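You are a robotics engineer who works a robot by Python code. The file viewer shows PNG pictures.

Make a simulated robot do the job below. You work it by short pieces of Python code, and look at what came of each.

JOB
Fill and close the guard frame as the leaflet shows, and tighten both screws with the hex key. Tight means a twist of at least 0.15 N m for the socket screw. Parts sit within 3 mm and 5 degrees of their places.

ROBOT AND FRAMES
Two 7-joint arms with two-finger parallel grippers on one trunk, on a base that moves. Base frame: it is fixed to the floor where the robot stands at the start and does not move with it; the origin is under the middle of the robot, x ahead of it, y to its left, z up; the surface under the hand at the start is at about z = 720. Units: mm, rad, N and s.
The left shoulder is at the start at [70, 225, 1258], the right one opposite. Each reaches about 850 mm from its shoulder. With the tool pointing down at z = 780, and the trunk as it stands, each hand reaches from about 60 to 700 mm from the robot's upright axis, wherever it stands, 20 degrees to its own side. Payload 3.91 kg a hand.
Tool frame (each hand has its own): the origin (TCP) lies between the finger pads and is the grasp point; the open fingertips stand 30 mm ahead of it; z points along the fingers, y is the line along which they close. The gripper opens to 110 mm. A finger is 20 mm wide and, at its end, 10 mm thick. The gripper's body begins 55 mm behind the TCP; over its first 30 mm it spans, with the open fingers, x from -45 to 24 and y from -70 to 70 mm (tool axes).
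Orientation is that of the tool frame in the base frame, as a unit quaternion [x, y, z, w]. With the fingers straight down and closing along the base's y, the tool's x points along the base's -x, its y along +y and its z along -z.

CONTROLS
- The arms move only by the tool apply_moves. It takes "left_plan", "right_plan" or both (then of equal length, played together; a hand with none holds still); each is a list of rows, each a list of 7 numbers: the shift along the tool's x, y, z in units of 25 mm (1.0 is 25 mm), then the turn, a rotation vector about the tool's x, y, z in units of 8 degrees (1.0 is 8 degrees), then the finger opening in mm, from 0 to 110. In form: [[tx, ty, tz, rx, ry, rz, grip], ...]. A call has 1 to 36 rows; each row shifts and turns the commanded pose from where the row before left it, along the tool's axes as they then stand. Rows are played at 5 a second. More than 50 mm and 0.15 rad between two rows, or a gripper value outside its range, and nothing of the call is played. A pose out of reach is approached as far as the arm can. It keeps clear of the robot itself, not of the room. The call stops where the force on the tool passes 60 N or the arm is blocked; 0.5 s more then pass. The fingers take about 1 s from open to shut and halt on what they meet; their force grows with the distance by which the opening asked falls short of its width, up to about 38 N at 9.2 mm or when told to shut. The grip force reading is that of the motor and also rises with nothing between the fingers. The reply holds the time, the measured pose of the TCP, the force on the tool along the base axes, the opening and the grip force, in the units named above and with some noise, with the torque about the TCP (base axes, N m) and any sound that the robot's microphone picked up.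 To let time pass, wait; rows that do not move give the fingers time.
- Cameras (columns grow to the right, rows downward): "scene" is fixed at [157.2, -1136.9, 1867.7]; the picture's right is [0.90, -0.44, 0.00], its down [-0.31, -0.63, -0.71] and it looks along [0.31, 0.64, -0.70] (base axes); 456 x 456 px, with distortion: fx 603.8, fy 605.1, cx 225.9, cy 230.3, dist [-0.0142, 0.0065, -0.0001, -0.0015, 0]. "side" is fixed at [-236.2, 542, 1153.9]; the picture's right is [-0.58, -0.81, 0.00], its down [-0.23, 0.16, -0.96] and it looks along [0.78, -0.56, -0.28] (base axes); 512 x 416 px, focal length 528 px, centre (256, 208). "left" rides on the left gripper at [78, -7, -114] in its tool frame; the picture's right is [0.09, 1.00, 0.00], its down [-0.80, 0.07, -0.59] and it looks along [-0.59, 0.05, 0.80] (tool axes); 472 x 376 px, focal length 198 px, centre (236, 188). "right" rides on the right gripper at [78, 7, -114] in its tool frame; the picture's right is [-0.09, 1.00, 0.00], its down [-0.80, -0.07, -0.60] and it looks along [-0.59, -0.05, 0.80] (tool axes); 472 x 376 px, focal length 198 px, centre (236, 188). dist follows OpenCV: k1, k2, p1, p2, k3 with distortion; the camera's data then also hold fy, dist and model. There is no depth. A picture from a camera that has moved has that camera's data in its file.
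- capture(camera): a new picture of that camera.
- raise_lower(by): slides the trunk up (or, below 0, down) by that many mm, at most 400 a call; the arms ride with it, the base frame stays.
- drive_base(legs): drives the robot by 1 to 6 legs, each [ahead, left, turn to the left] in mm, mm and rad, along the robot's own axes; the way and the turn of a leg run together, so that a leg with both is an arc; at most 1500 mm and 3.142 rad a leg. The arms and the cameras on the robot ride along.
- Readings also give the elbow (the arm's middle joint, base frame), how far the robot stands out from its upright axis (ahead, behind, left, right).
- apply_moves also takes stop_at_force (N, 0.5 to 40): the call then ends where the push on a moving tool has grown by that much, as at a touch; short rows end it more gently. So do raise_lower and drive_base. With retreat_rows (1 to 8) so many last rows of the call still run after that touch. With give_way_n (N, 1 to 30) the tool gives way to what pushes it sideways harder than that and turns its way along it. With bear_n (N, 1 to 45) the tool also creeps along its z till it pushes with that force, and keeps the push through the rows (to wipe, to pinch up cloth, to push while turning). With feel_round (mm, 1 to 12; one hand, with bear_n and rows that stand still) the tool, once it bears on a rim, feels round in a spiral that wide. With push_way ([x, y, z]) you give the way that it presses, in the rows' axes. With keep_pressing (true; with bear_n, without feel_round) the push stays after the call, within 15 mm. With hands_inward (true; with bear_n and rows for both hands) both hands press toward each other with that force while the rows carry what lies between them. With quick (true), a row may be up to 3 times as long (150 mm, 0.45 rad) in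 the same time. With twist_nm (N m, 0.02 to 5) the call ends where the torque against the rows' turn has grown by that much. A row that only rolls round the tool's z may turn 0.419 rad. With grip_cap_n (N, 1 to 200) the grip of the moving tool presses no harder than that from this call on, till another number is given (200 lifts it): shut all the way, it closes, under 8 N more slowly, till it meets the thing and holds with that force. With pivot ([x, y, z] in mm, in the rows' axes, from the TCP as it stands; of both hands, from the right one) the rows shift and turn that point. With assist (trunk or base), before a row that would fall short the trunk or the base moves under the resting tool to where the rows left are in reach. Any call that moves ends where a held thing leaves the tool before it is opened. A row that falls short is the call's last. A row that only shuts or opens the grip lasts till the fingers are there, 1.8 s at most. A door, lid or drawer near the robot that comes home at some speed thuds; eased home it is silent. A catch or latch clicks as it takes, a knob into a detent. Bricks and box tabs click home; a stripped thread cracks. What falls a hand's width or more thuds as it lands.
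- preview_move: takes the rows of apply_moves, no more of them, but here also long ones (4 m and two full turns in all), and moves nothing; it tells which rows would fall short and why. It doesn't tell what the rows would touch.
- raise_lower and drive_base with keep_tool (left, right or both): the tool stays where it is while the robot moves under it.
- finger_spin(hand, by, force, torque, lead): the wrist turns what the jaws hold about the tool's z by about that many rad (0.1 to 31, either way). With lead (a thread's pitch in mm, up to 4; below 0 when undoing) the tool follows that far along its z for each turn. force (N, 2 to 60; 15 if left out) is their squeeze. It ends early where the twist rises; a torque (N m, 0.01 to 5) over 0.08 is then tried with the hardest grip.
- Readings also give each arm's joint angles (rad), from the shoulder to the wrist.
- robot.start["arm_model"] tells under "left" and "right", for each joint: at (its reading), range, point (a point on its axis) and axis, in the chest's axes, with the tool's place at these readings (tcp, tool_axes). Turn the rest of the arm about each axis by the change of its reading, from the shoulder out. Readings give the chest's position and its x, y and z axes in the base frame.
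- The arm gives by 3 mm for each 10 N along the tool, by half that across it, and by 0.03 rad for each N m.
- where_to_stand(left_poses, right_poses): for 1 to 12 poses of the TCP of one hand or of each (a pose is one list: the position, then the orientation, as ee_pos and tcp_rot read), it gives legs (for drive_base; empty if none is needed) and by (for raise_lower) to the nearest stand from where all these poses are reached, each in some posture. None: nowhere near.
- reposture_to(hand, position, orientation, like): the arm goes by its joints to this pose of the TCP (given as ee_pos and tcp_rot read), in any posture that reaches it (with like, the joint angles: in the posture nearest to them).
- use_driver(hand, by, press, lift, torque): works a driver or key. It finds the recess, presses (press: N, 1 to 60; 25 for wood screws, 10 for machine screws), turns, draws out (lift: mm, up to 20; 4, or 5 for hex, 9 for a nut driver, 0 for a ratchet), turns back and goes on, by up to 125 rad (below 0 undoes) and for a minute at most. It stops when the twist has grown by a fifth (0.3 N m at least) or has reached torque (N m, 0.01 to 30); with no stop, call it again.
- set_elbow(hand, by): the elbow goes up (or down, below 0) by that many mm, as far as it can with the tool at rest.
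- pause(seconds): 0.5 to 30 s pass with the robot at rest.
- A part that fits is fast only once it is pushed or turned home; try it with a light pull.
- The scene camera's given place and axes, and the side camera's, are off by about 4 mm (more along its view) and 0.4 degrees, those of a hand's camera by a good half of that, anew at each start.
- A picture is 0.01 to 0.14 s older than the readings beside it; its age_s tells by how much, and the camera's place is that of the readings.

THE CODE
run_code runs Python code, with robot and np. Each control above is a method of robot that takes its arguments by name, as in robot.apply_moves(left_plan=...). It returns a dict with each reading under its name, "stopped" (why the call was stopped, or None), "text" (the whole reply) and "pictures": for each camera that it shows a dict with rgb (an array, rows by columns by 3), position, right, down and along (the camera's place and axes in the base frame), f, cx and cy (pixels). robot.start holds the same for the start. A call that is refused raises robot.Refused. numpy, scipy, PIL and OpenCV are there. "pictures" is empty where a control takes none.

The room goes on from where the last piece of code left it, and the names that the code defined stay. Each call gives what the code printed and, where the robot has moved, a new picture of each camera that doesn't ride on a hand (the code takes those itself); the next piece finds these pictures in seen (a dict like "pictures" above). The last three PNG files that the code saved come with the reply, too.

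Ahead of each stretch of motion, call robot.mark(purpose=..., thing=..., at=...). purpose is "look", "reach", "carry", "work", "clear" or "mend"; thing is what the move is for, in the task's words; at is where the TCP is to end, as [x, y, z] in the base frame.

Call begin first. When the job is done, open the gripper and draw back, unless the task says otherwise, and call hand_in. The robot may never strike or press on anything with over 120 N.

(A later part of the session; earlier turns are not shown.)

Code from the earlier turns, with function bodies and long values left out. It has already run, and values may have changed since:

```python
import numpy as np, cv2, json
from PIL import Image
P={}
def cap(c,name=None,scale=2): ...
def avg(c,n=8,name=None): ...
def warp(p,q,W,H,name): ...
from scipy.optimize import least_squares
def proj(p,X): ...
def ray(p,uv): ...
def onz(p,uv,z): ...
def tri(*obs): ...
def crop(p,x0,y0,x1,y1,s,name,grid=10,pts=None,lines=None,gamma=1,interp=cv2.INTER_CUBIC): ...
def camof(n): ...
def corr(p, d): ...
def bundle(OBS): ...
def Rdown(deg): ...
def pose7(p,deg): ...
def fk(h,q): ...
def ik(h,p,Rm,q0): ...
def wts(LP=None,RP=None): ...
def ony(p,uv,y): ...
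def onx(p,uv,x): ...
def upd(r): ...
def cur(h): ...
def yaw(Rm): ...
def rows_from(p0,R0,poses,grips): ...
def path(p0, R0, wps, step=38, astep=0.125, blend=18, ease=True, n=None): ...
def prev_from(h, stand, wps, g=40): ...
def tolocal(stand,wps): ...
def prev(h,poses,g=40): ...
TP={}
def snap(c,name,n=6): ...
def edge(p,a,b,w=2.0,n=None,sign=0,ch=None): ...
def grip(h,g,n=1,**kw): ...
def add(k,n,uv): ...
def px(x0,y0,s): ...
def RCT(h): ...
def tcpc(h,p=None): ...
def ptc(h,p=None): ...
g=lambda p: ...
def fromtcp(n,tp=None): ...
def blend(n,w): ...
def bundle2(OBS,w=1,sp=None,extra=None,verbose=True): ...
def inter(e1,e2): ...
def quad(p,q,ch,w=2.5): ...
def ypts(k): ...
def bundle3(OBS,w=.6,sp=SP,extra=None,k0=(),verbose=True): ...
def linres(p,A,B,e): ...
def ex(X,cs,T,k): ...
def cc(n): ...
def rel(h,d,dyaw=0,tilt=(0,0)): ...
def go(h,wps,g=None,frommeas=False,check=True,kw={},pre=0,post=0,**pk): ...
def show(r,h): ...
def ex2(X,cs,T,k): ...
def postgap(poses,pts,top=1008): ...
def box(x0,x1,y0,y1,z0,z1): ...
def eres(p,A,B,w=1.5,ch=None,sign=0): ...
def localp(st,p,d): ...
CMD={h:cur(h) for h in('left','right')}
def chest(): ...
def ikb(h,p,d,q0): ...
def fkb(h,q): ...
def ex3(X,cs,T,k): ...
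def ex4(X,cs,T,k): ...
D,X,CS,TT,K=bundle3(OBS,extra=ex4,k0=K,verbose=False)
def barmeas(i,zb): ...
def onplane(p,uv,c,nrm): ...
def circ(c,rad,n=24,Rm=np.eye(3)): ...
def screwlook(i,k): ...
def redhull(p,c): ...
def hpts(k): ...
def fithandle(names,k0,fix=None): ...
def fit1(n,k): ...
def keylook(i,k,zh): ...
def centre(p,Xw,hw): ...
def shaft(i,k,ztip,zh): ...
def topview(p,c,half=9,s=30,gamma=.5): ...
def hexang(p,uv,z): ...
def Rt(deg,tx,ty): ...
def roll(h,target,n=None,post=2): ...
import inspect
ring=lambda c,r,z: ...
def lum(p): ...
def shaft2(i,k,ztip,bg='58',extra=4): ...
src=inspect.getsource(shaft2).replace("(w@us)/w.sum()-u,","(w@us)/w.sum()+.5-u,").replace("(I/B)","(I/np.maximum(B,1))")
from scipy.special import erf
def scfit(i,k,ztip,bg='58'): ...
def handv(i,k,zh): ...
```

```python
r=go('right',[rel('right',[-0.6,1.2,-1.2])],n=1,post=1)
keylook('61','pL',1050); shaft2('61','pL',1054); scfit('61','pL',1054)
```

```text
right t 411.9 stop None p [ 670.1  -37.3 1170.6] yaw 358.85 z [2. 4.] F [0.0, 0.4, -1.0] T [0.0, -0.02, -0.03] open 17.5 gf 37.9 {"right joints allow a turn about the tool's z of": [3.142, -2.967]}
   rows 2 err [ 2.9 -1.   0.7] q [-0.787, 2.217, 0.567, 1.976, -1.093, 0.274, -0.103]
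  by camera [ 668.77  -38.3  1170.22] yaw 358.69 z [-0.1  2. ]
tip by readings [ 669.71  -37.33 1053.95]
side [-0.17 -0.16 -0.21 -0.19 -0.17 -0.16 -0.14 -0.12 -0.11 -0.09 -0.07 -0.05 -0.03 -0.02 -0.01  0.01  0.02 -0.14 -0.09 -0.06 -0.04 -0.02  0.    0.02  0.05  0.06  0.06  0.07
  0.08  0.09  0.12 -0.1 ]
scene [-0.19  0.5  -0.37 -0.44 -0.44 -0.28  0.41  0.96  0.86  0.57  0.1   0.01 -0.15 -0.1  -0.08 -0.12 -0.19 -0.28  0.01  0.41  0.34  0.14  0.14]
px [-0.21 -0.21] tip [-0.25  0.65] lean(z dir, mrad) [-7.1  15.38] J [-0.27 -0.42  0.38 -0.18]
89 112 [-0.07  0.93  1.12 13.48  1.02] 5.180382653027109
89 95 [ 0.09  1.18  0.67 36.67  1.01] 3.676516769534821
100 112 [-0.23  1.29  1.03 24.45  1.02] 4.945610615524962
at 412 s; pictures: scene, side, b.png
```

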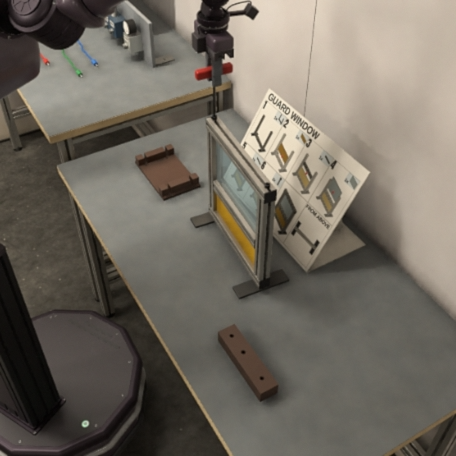

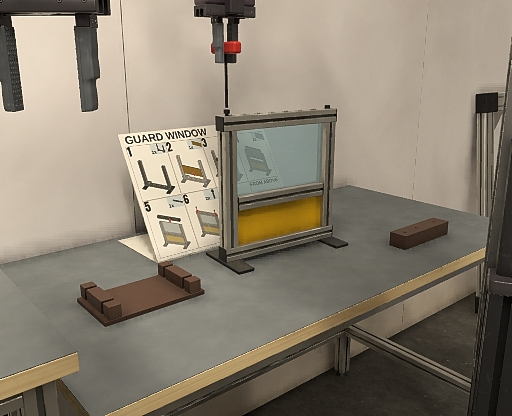

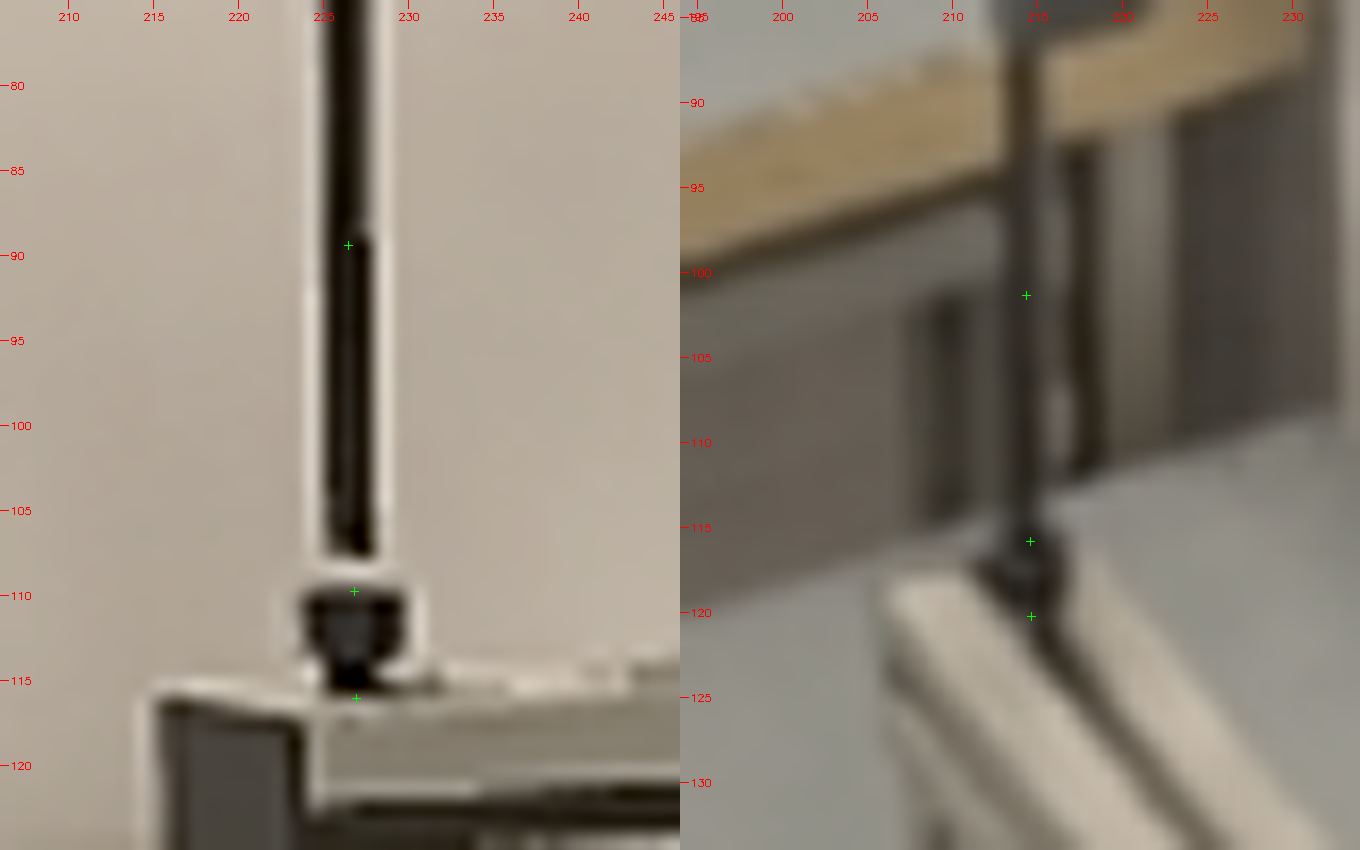

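```python
robot.mark(purpose='work',thing='left screw: tighten it with the hex key',at=[669,-37.5,1157])
r=upd(robot.use_driver(hand='right',by=32,press=10,lift=5,torque=0.35)); CMD['right']=cur('right'); show(r,'right'); print(r['text'][-500:])
keylook('62','pL',1045.5)
```

```text
right t 479.3 stop None p [ 668.7  -39.4 1166.1] yaw 213.25 z [-14.   -2.1] F [0.8, -0.5, -0.1] T [0.01, -0.04, 0.02] open 17.5 gf 37.9 {'turned': 14.556}
-0.007]
right_wrist_force: [0.8, -0.5, -0.1]
right_torque: [0.01, -0.04, 0.02]
right_opening: 17.5
right_grip_force: 37.9
right_joint angles: [-0.941, 2.133, 0.766, 1.939, -1.225, 0.22, 2.382]
right_elbow: [566.5, -295.1, 1523.1]
trunk travel left (down, up): [-927.0, 13.0]
robot x, y, heading: [135.0, -10.2, 0.559]
stands out: [495.0, 265.0, 575.0, 552.0]
chest position: [137.3, -7.6, 1432.4]
chest axes: [[0.8477, 0.5305, -0.0035], [-0.5305, 0.8477, 0.0001], [0.003, 0.0018, 1.0]]
turned: 14.556
  by camera [ 670.35  -39.67 1166.71] yaw 213.25 z [-16.2  -2.5]
tip by readings [ 667.62  -39.77 1049.86]
at 479 s; pictures: scene, side, b.png
```

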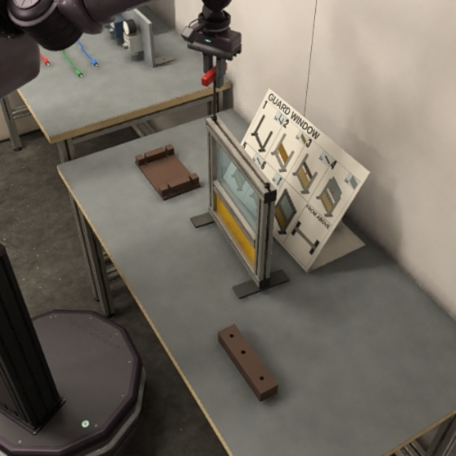

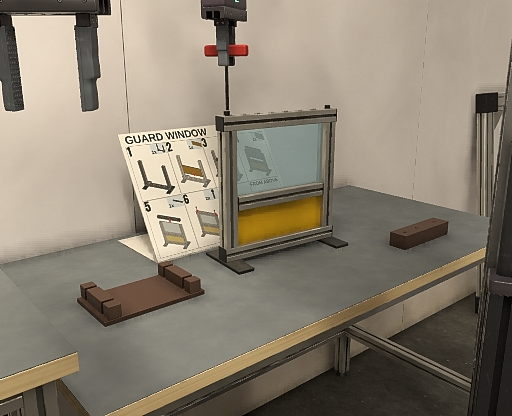

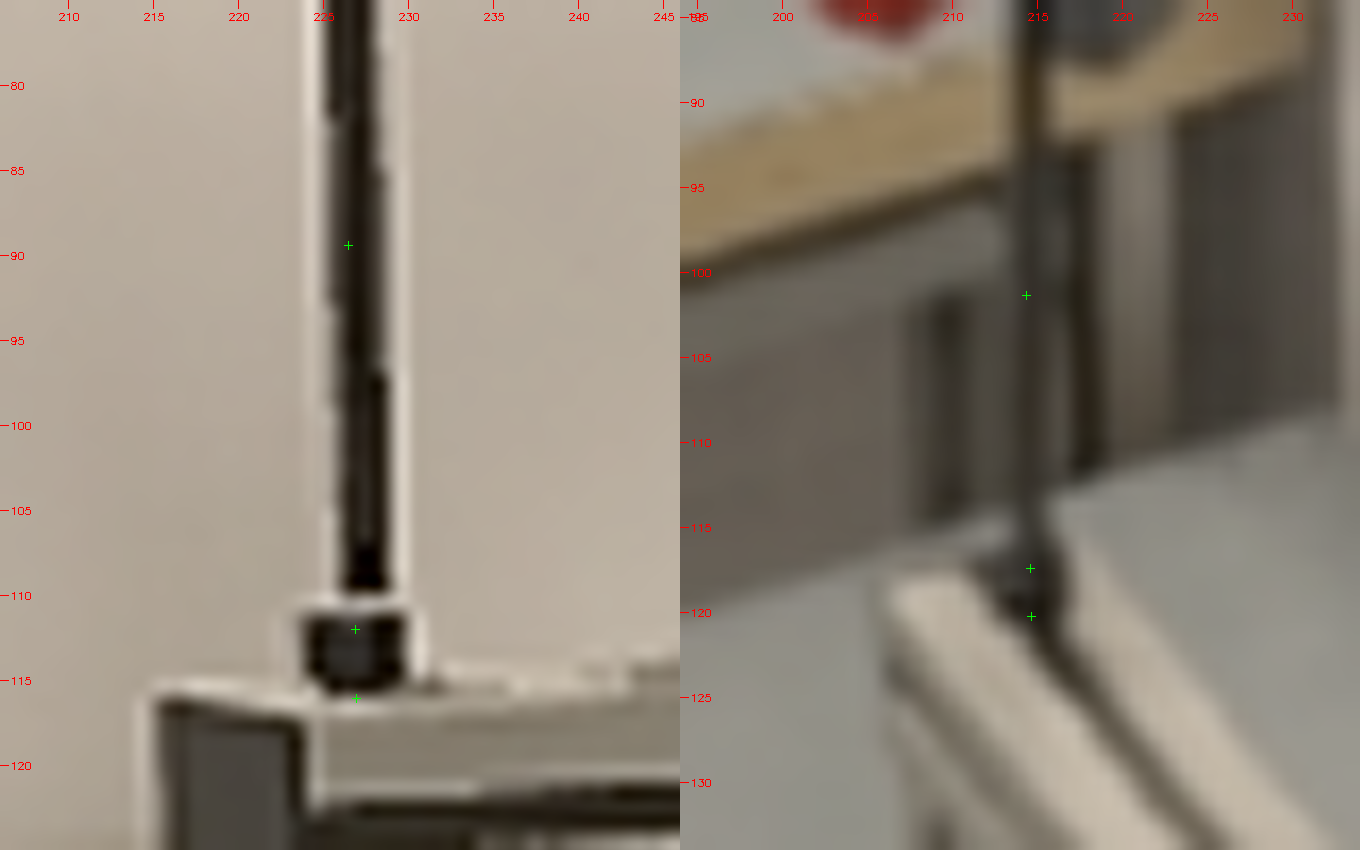

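```python
r=go('right',[((668.6,-38.2,1168.6),Rt(333.25,-.001,-.003))],astep=.14,post=1)
keylook('63','pL',1045.5); shaft2('63','pL',1052); scfit('63','pL',1052)
```

```text
right t 483.0 stop None p [ 669.2  -37.1 1168.3] yaw 333.18 z [ 1.  -4.4] F [0.5, -0.4, -0.7] T [-0.02, 0.03, -0.03] open 17.5 gf 37.9 {"right joints allow a turn about the tool's z of": [2.618, -3.491]}
   rows 18 err [ 0.6  1.1 -0.3] q [-0.705, 2.335, 0.407, 1.986, -0.941, 0.332, 0.407]
  by camera [ 669.26  -37.65 1167.76] yaw 333.03 z [ 1.2 -3.9]
tip by readings [ 669.35  -37.81 1051.59]
side [-0.24 -0.26 -0.24 -0.22 -0.21 -0.23 -0.16 -0.15 -0.13 -0.1  -0.2  -0.24 -0.21 -0.22 -0.38 -0.33 -0.52 -0.48 -0.45 -0.43 -0.41 -0.4  -0.37 -0.36 -0.33 -0.5  -0.69 -0.63
 -0.71 -0.69 -0.68 -0.73]
scene [-0.19  0.03  0.89  0.03 -0.   -0.01 -0.1   0.06 -0.01 -0.37 -0.51 -0.53 -0.5  -0.41 -0.33 -0.29 -0.3  -0.37 -0.65 -0.61 -0.24 -0.16 -0.08]
px [-0.05 -0.02] tip [-0.01  0.11] lean(z dir, mrad) [  1.12 -22.57] J [-0.27 -0.42  0.38 -0.18]
89 113 [-0.27  0.88  0.88 17.96  1.01] 4.722471456113113
89 95 [-0.19  0.92  0.72 27.48  1.02] 5.11549393124227
101 113 [-0.39  1.26  0.82 29.59  0.99] 3.5132360640550617
at 483 s; pictures: scene, side, b.png
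```

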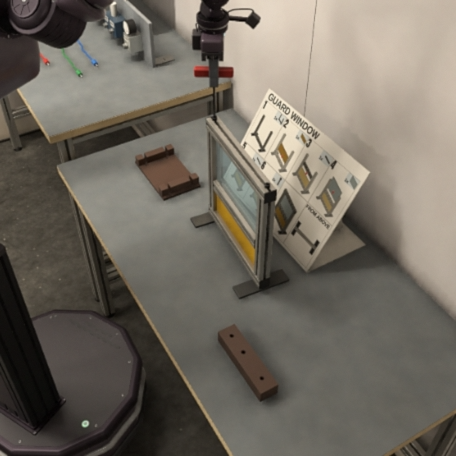

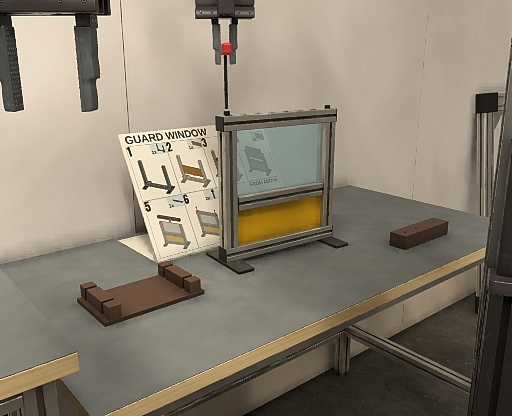

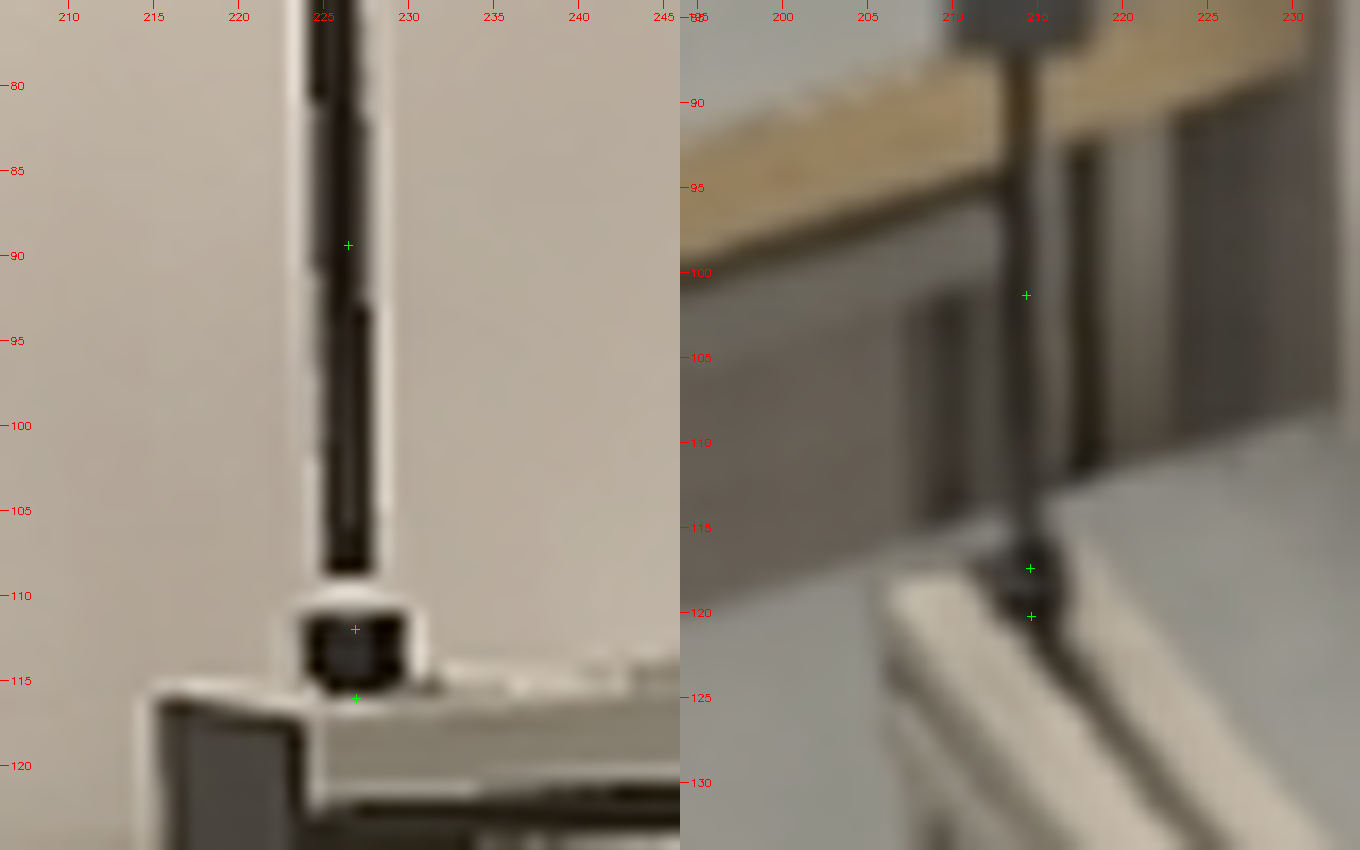

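```python
r=upd(robot.use_driver(hand='right',by=20,press=10,lift=5,torque=0.35)); CMD['right']=cur('right'); show(r,'right'); print(r['text'][-300:])
keylook('64','pL',1045.5)
```

```text
right t 528.3 stop the twist has grown p [ 669.7  -38.1 1157.4] yaw 40.50 z [5.6 2.1] F [-0.1, 0.5, 1.4] T [-0.05, -0.02, 0.03] open 17.5 gf 38.4 {'turned': 7.906}

trunk travel left (down, up): [-926.0, 14.0]
robot x, y, heading: [135.0, -10.1, 0.559]
stands out: [542.0, 265.0, 576.0, 528.0]
chest position: [136.8, -7.3, 1431.7]
chest axes: [[0.8476, 0.5306, -0.0033], [-0.5306, 0.8476, -0.0003], [0.0027, 0.002, 1.0]]
turned: 7.906
stopped: the twist has grown
  by camera [ 669.93  -37.7  1158.31] yaw 40.44 z [4.1 2.9]
tip by readings [ 670.38  -37.66 1041.26]
at 528 s; pictures: scene, side, b.png
```

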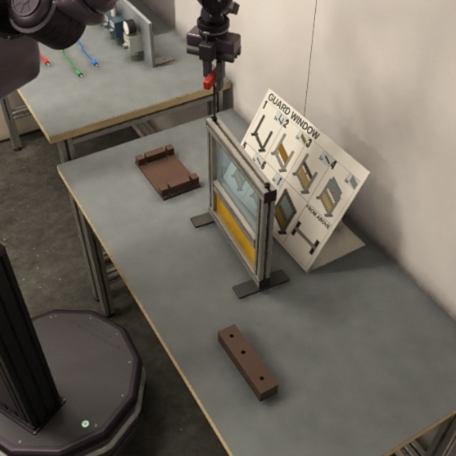

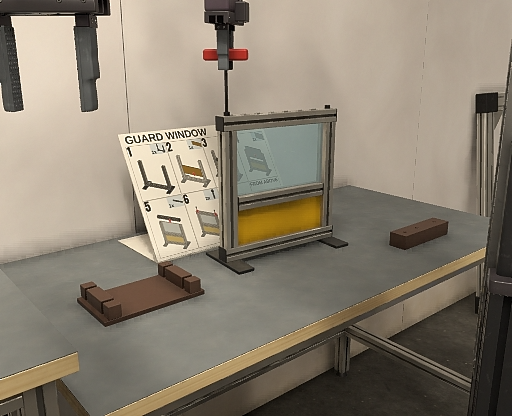

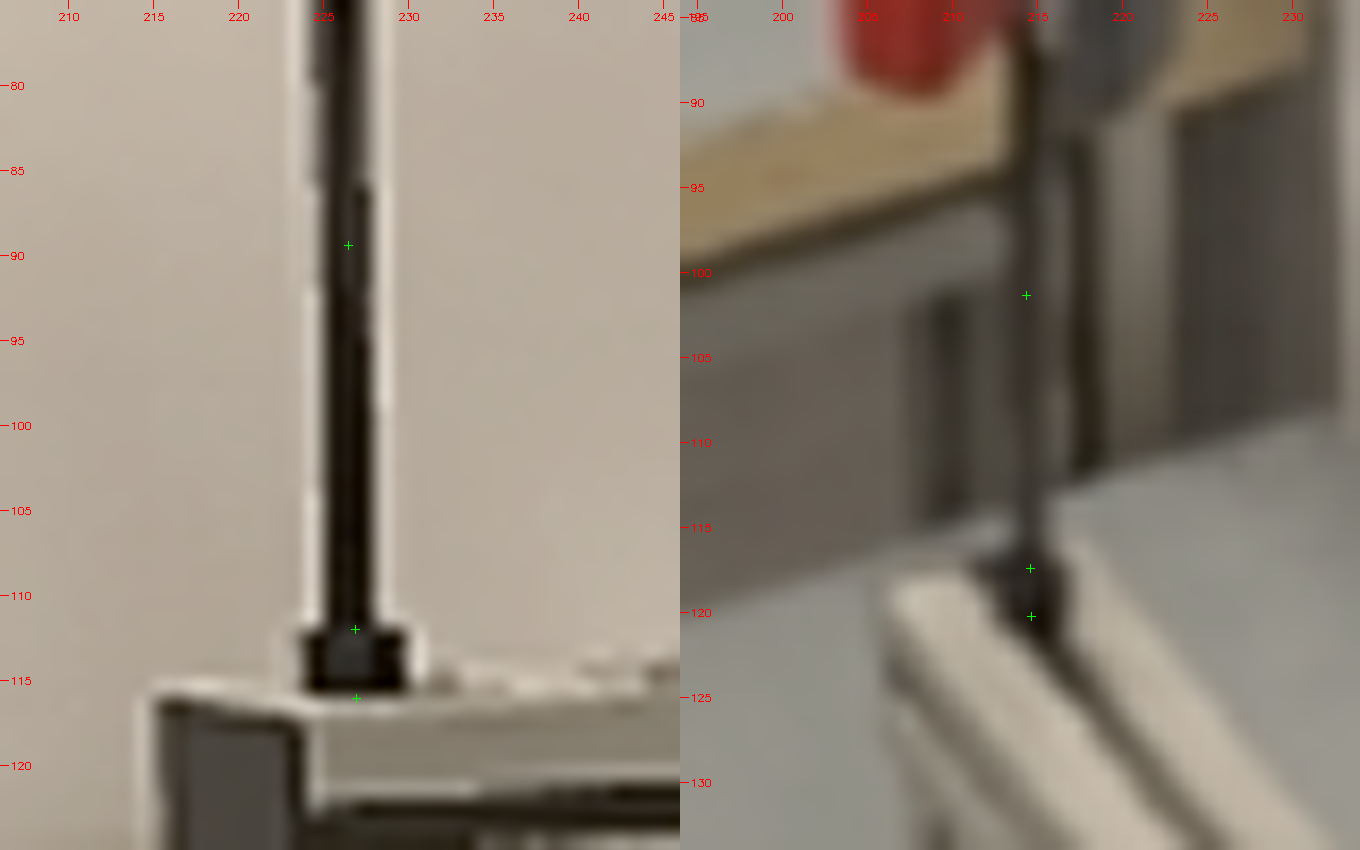

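```python
rows=[[0,0,0,0,0,1/8,0]]*16
r=upd(robot.apply_moves(right_plan=rows,twist_nm=0.3)); CMD['right']=cur('right'); show(r,'right'); print(r['text'][-200:])
```

```text
right t 530.5 stop stopped in row 10 (right hand): the torque grew by the amount asked; the commanded pose is now the measured one p [ 669.9  -38.2 1157.4] yaw 33.61 z [1.3 2.5] F [-1.5, 0.2, -0.9] T [0.05, 0.0, 0.14] open 17.5 gf 37.7 {"right joints allow a turn about the tool's z of": [3.665, -2.443]}
est axes: [[0.8476, 0.5306, -0.0033], [-0.5306, 0.8476, -0.0001], [0.0027, 0.0019, 1.0]]
stopped in row 10 (right hand): the torque grew by the amount asked; the commanded pose is now the measured one
at 530 s; pictures: scene, side
```

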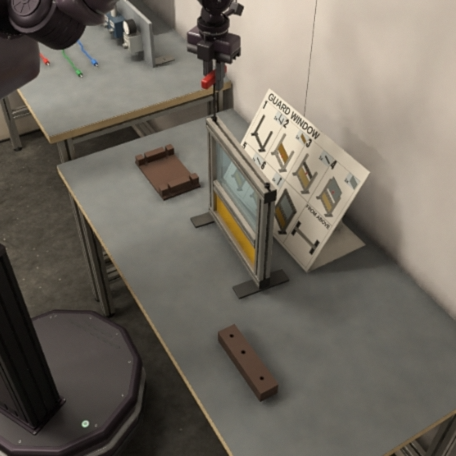

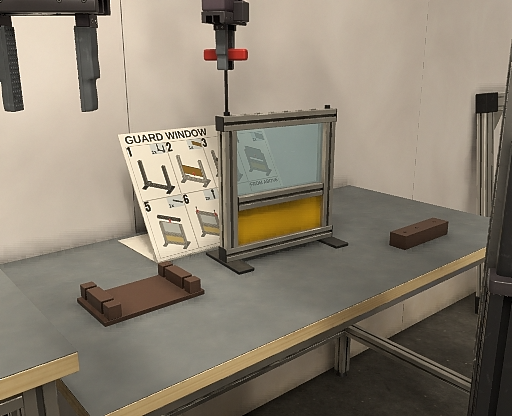

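```python
robot.mark(purpose='carry',thing='hex key, back into its hole in the block',at=[526,-558,841])
p0,R0=CMD['right']
poses=[rel('right',[0,0,0],2.0),rel('right',[0,0,3],3.5),rel('right',[0,0,8],3.5),rel('right',[0,0,13],3.5)]
r=upd(robot.apply_moves(right_plan=rows_from(p0,R0,poses,[0]*len(poses)),stop_at_force=8)); CMD['right']=poses[-1] if not r['stopped'] else cur('right'); show(r,'right')
if not r['stopped']:
    r=go('right',[((668,-40,1195),37),((560,-300,1185),18),((526,-520,1060),3.55),((525.3,-557.8,960),3.55),((525.3,-557.8,885),3.55)],post=1)
    for c in('side','scene','right'): snap(c,c+'65')
    ptc('right'); print(blend('right65',.6)[0],blend('right47',.6)[0],TP['right47'][0])
    ims=[]
    for c in('side','scene'):
        row=[]
        for i in('47','65'):
            p=cc(c+i); u,v=proj(p,np.array([525.7,-557.1,790])).astype(int); row.append(crop(p,u-20,v-25,u+20,v+25,10,None,pts=[np.r_[525.7,-557.1,z] for z in(754,769,800)],gamma=.7,grid=5))
        ims.append(np.hstack(row))
    Image.fromarray(np.vstack(ims)).save('b.png')
```

```text
right t 531.8 stop None p [ 669.9  -38.  1169.5] yaw 36.72 z [1.9 0.6] F [0.0, -0.4, -1.0] T [-0.02, -0.02, 0.02] open 17.5 gf 37.9 {"right joints allow a turn about the tool's z of": [3.84, -2.269]}
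right t 536.8 stop None p [ 522.3 -558.6  883.8] yaw 3.44 z [-2.1  3.9] F [-0.4, 0.5, 0.3] T [-0.01, 0.04, 0.01] open 17.5 gf 38.1 {"right joints allow a turn about the tool's z of": [4.014, -1.92]}
   rows 23 err [-3.  -0.8 -1.2] q [0.59, 1.534, -2.318, 1.18, 0.168, 0.358, -0.986]
  by camera [ 522.25 -558.9   885.04] yaw 3.27 z [-1.7  2.2]
[ 522.28 -558.72  884.3 ] [ 525.22 -558.11  885.77] [ 524.8 -557.8  885.3]
at 537 s; pictures: scene, side, b.png
```

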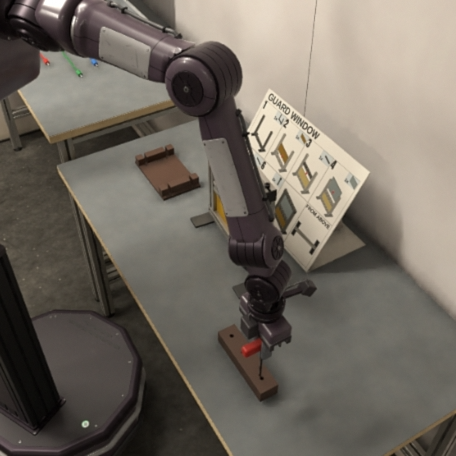

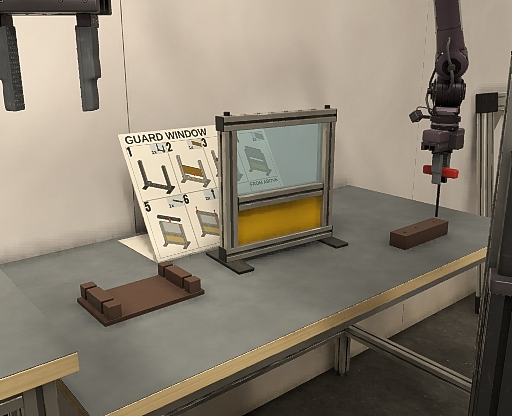

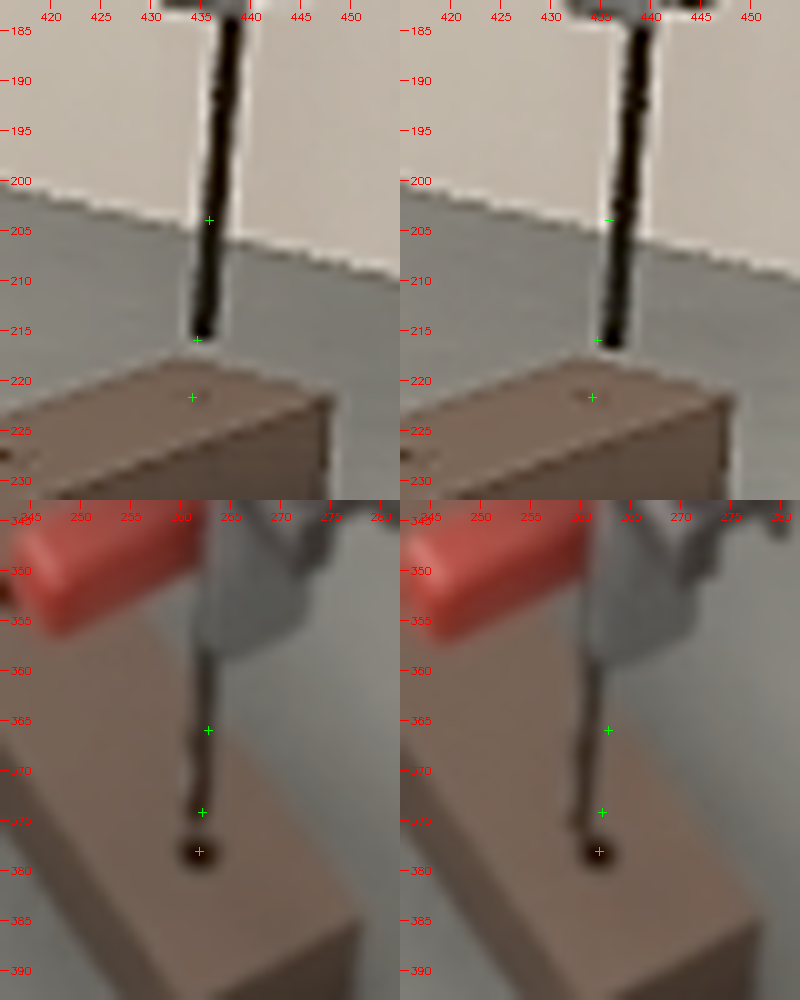

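```python
X['kh']=np.array([525.7,-557.1,754.])
def holeoff(i,ztip):
    c=X['kh'][:2]; o=[];J=[]
    for cam in('side','scene'):
        p=cc(cam+i); zs=np.arange(ztip+6,ztip+40,1.5); o.append(np.median([centre(p,np.r_[c,z],4.5)[0] for z in zs]))
        b=np.r_[c,ztip]; J.append([(proj(p,b+e)-proj(p,b))[0] for e in np.eye(3)[:2]])
    d=np.linalg.solve(J,o); print(i,'px',o,'mm',d); return d
holeoff('47',769); d=holeoff('65',767.5); barmeas('65',1007.4)
```

```text
47 px [np.float64(0.5499999999999821), np.float64(-0.5000000000000142)] mm [-1.37 -0.34]
65 px [np.float64(1.5999999999999783), np.float64(-1.9000000000000092)] mm [-4.61 -0.16]
side px/mm [-0.29 -0.05] [-0.36  0.03]
 side 1 bar -0.44 post -0.12
 side -1 bar -0.19 post -0.37
 side bottom [array([-0.03, -0.3 ]), array([-0.02, -0.25])]
scene px/mm [ 0.39 -0.12] [-0.2  -0.24] [ 0.01 -0.35]
 scene cap side 1 [-0.25 -0.02] top/bot [-0.24 -0.75]
 scene cap side -1 [-0.38 -0.02] top/bot [-0.14 -0.46]
 scene low cap side 1 [-0.52 -0.04] top/bot [-0.26 -0.7 ]
 scene low cap side -1 [1.45 0.09] top/bot [-0.31 -0.85]
 scene post slot [0.75 0.05] [-0.17 -0.01] [0.2  0.02]
at 537 s; pictures: none, as the robot has not moved
```

```python
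r=go('right',[rel('right',[4.0,0.1,-9])],n=3,post=1)
for c in('side','scene'): snap(c,c+'66')
d=holeoff('66',759)
```

```text
right t 537.7 stop None p [ 526.6 -557.4  874.5] yaw 3.44 z [-2.1  3.9] F [-0.5, 0.2, -0.7] T [0.04, 0.02, 0.03] open 17.5 gf 38.0 {"right joints allow a turn about the tool's z of": [4.014, -2.094]}
   rows 4 err [-2.7  0.3 -1.5] q [0.562, 1.487, -2.323, 1.131, 0.204, 0.363, -0.939]
66 px [np.float64(-0.10000000000001563), np.float64(-0.05000000000001581)] mm [0.06 0.32]
at 538 s; pictures: scene, side
```

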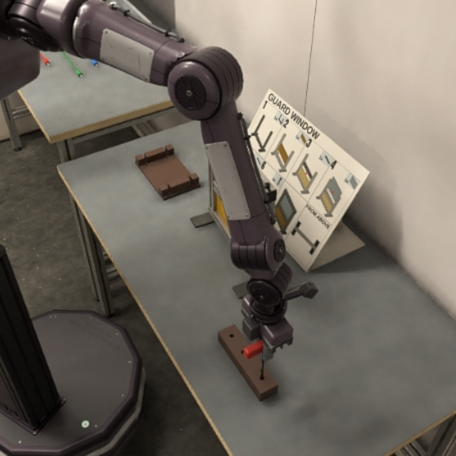

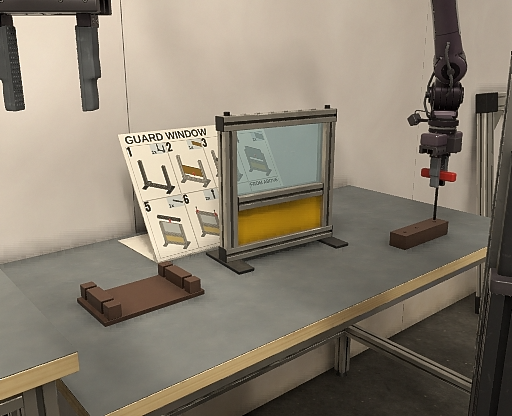

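```python
r=go('right',[rel('right',[0,-0.2,-34.5])],n=11,kw=dict(stop_at_force=4))
```

```text
right t 540.8 stop None p [ 527.6 -558.7  840.3] yaw 3.32 z [2.  0.1] F [1.1, -0.3, 0.0] T [-0.11, -0.11, -0.01] open 17.5 gf 37.6 {"right joints allow a turn about the tool's z of": [4.189, -2.269]}
   rows 11 err [-1.7 -0.8 -1.2] q [0.316, 1.358, -2.149, 0.984, 0.269, 0.361, -0.852]
at 541 s; pictures: scene, side
```

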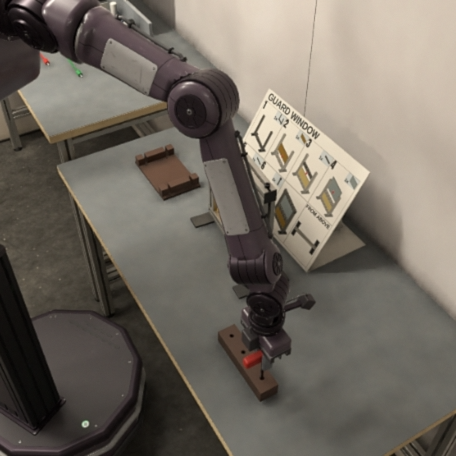

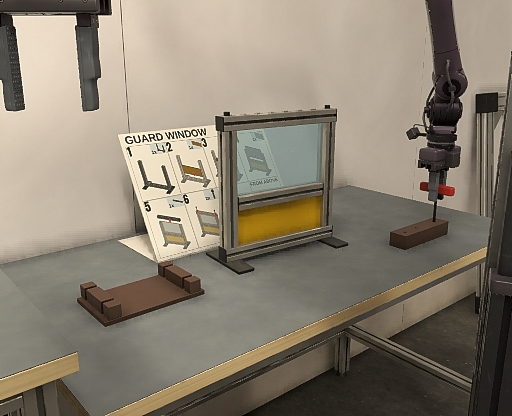

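```python
robot.mark(purpose='clear',thing='hex key',at=[410,-530,960])
r=grip('right',44)
r=go('right',[rel('right',[0,0,85]),((410,-530,960),3.55)],blend=12,post=1)
for c in('side','scene','right'): snap(c,c+'67')
barmeas('67',1007.4)
crop(cc('side67'),195,95,460,285,5,'a',gamma=.8)
crop(cc('scene67'),180,100,310,410,4,'b',gamma=.8)
```

```text
right t 541.8 stop None p [ 525.9 -556.3  840.9] yaw 3.32 z [0. 0.] F [-0.5, 0.0, 0.1] T [0.0, -0.03, 0.0] open 44.5 gf 0.0 {'left_mean force': [0.02, -0.13, 0.03], 'right_mean force': [0.51, -0.6, -0.06], "right joints allow a turn about the tool's z of": [4.189, -2.269]}
right t 544.1 stop None p [ 406.5 -527.6  958.4] yaw 3.32 z [2.  0.1] F [-0.5, -1.2, 0.5] T [0.0, -0.01, 0.0] open 44.5 gf 0.1 {"right joints allow a turn about the tool's z of": [4.887, -1.92]}
   rows 9 err [-3.5  2.4 -1.6] q [0.414, 1.876, -2.224, 1.689, 0.22, 0.161, -1.222]
side px/mm [-0.29 -0.05] [-0.36  0.03]
 side 1 bar -0.45 post -0.1
 side -1 bar -0.19 post -0.38
 side bottom [array([-0.03, -0.29]), array([-0.03, -0.29])]
scene px/mm [ 0.39 -0.12] [-0.2  -0.24] [ 0.01 -0.35]
 scene cap side 1 [-0.25 -0.02] top/bot [-0.03 -0.1 ]
 scene cap side -1 [-0.21 -0.01] top/bot [-0.14 -0.44]
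 scene low cap side 1 [-0.1  -0.01] top/bot [0.52 1.41]
 scene low cap side -1 [-0. -0.] top/bot [-0.24 -0.67]
 scene post slot [0.12 0.01] [-0.28 -0.02] [0.2  0.02]
at 544 s; pictures: scene, side, a.png, b.png
```

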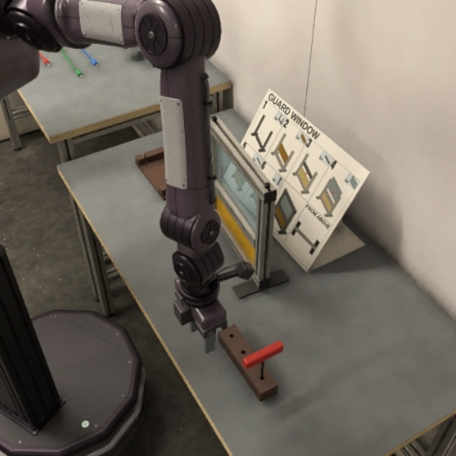

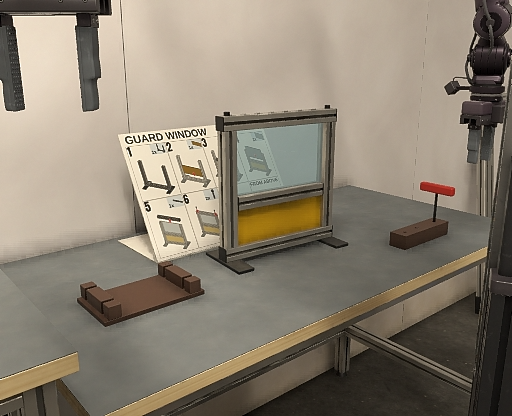

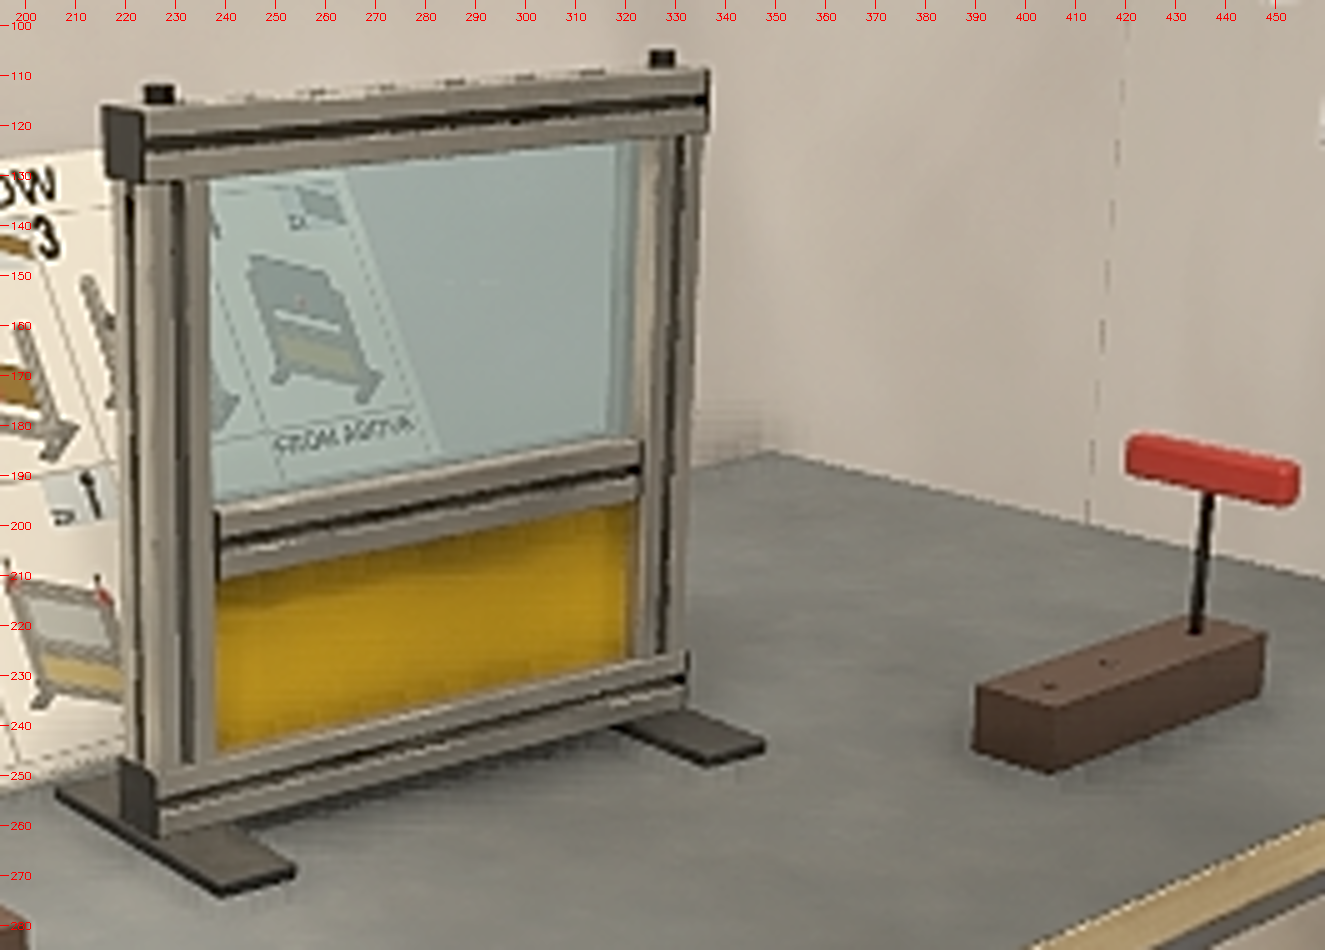

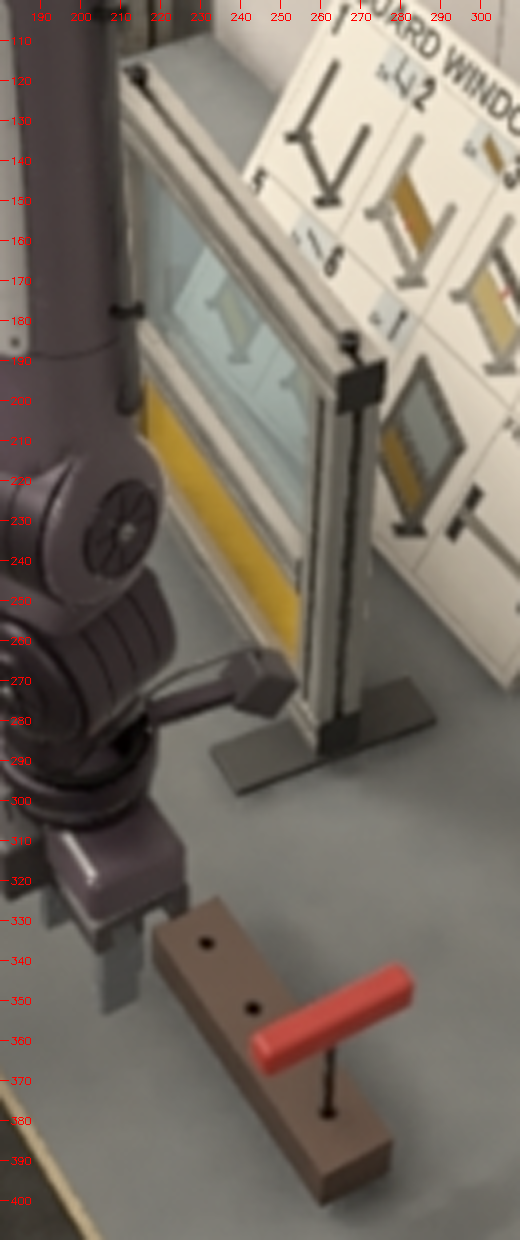

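Request:
hand_in()

```text
Handed in.
```

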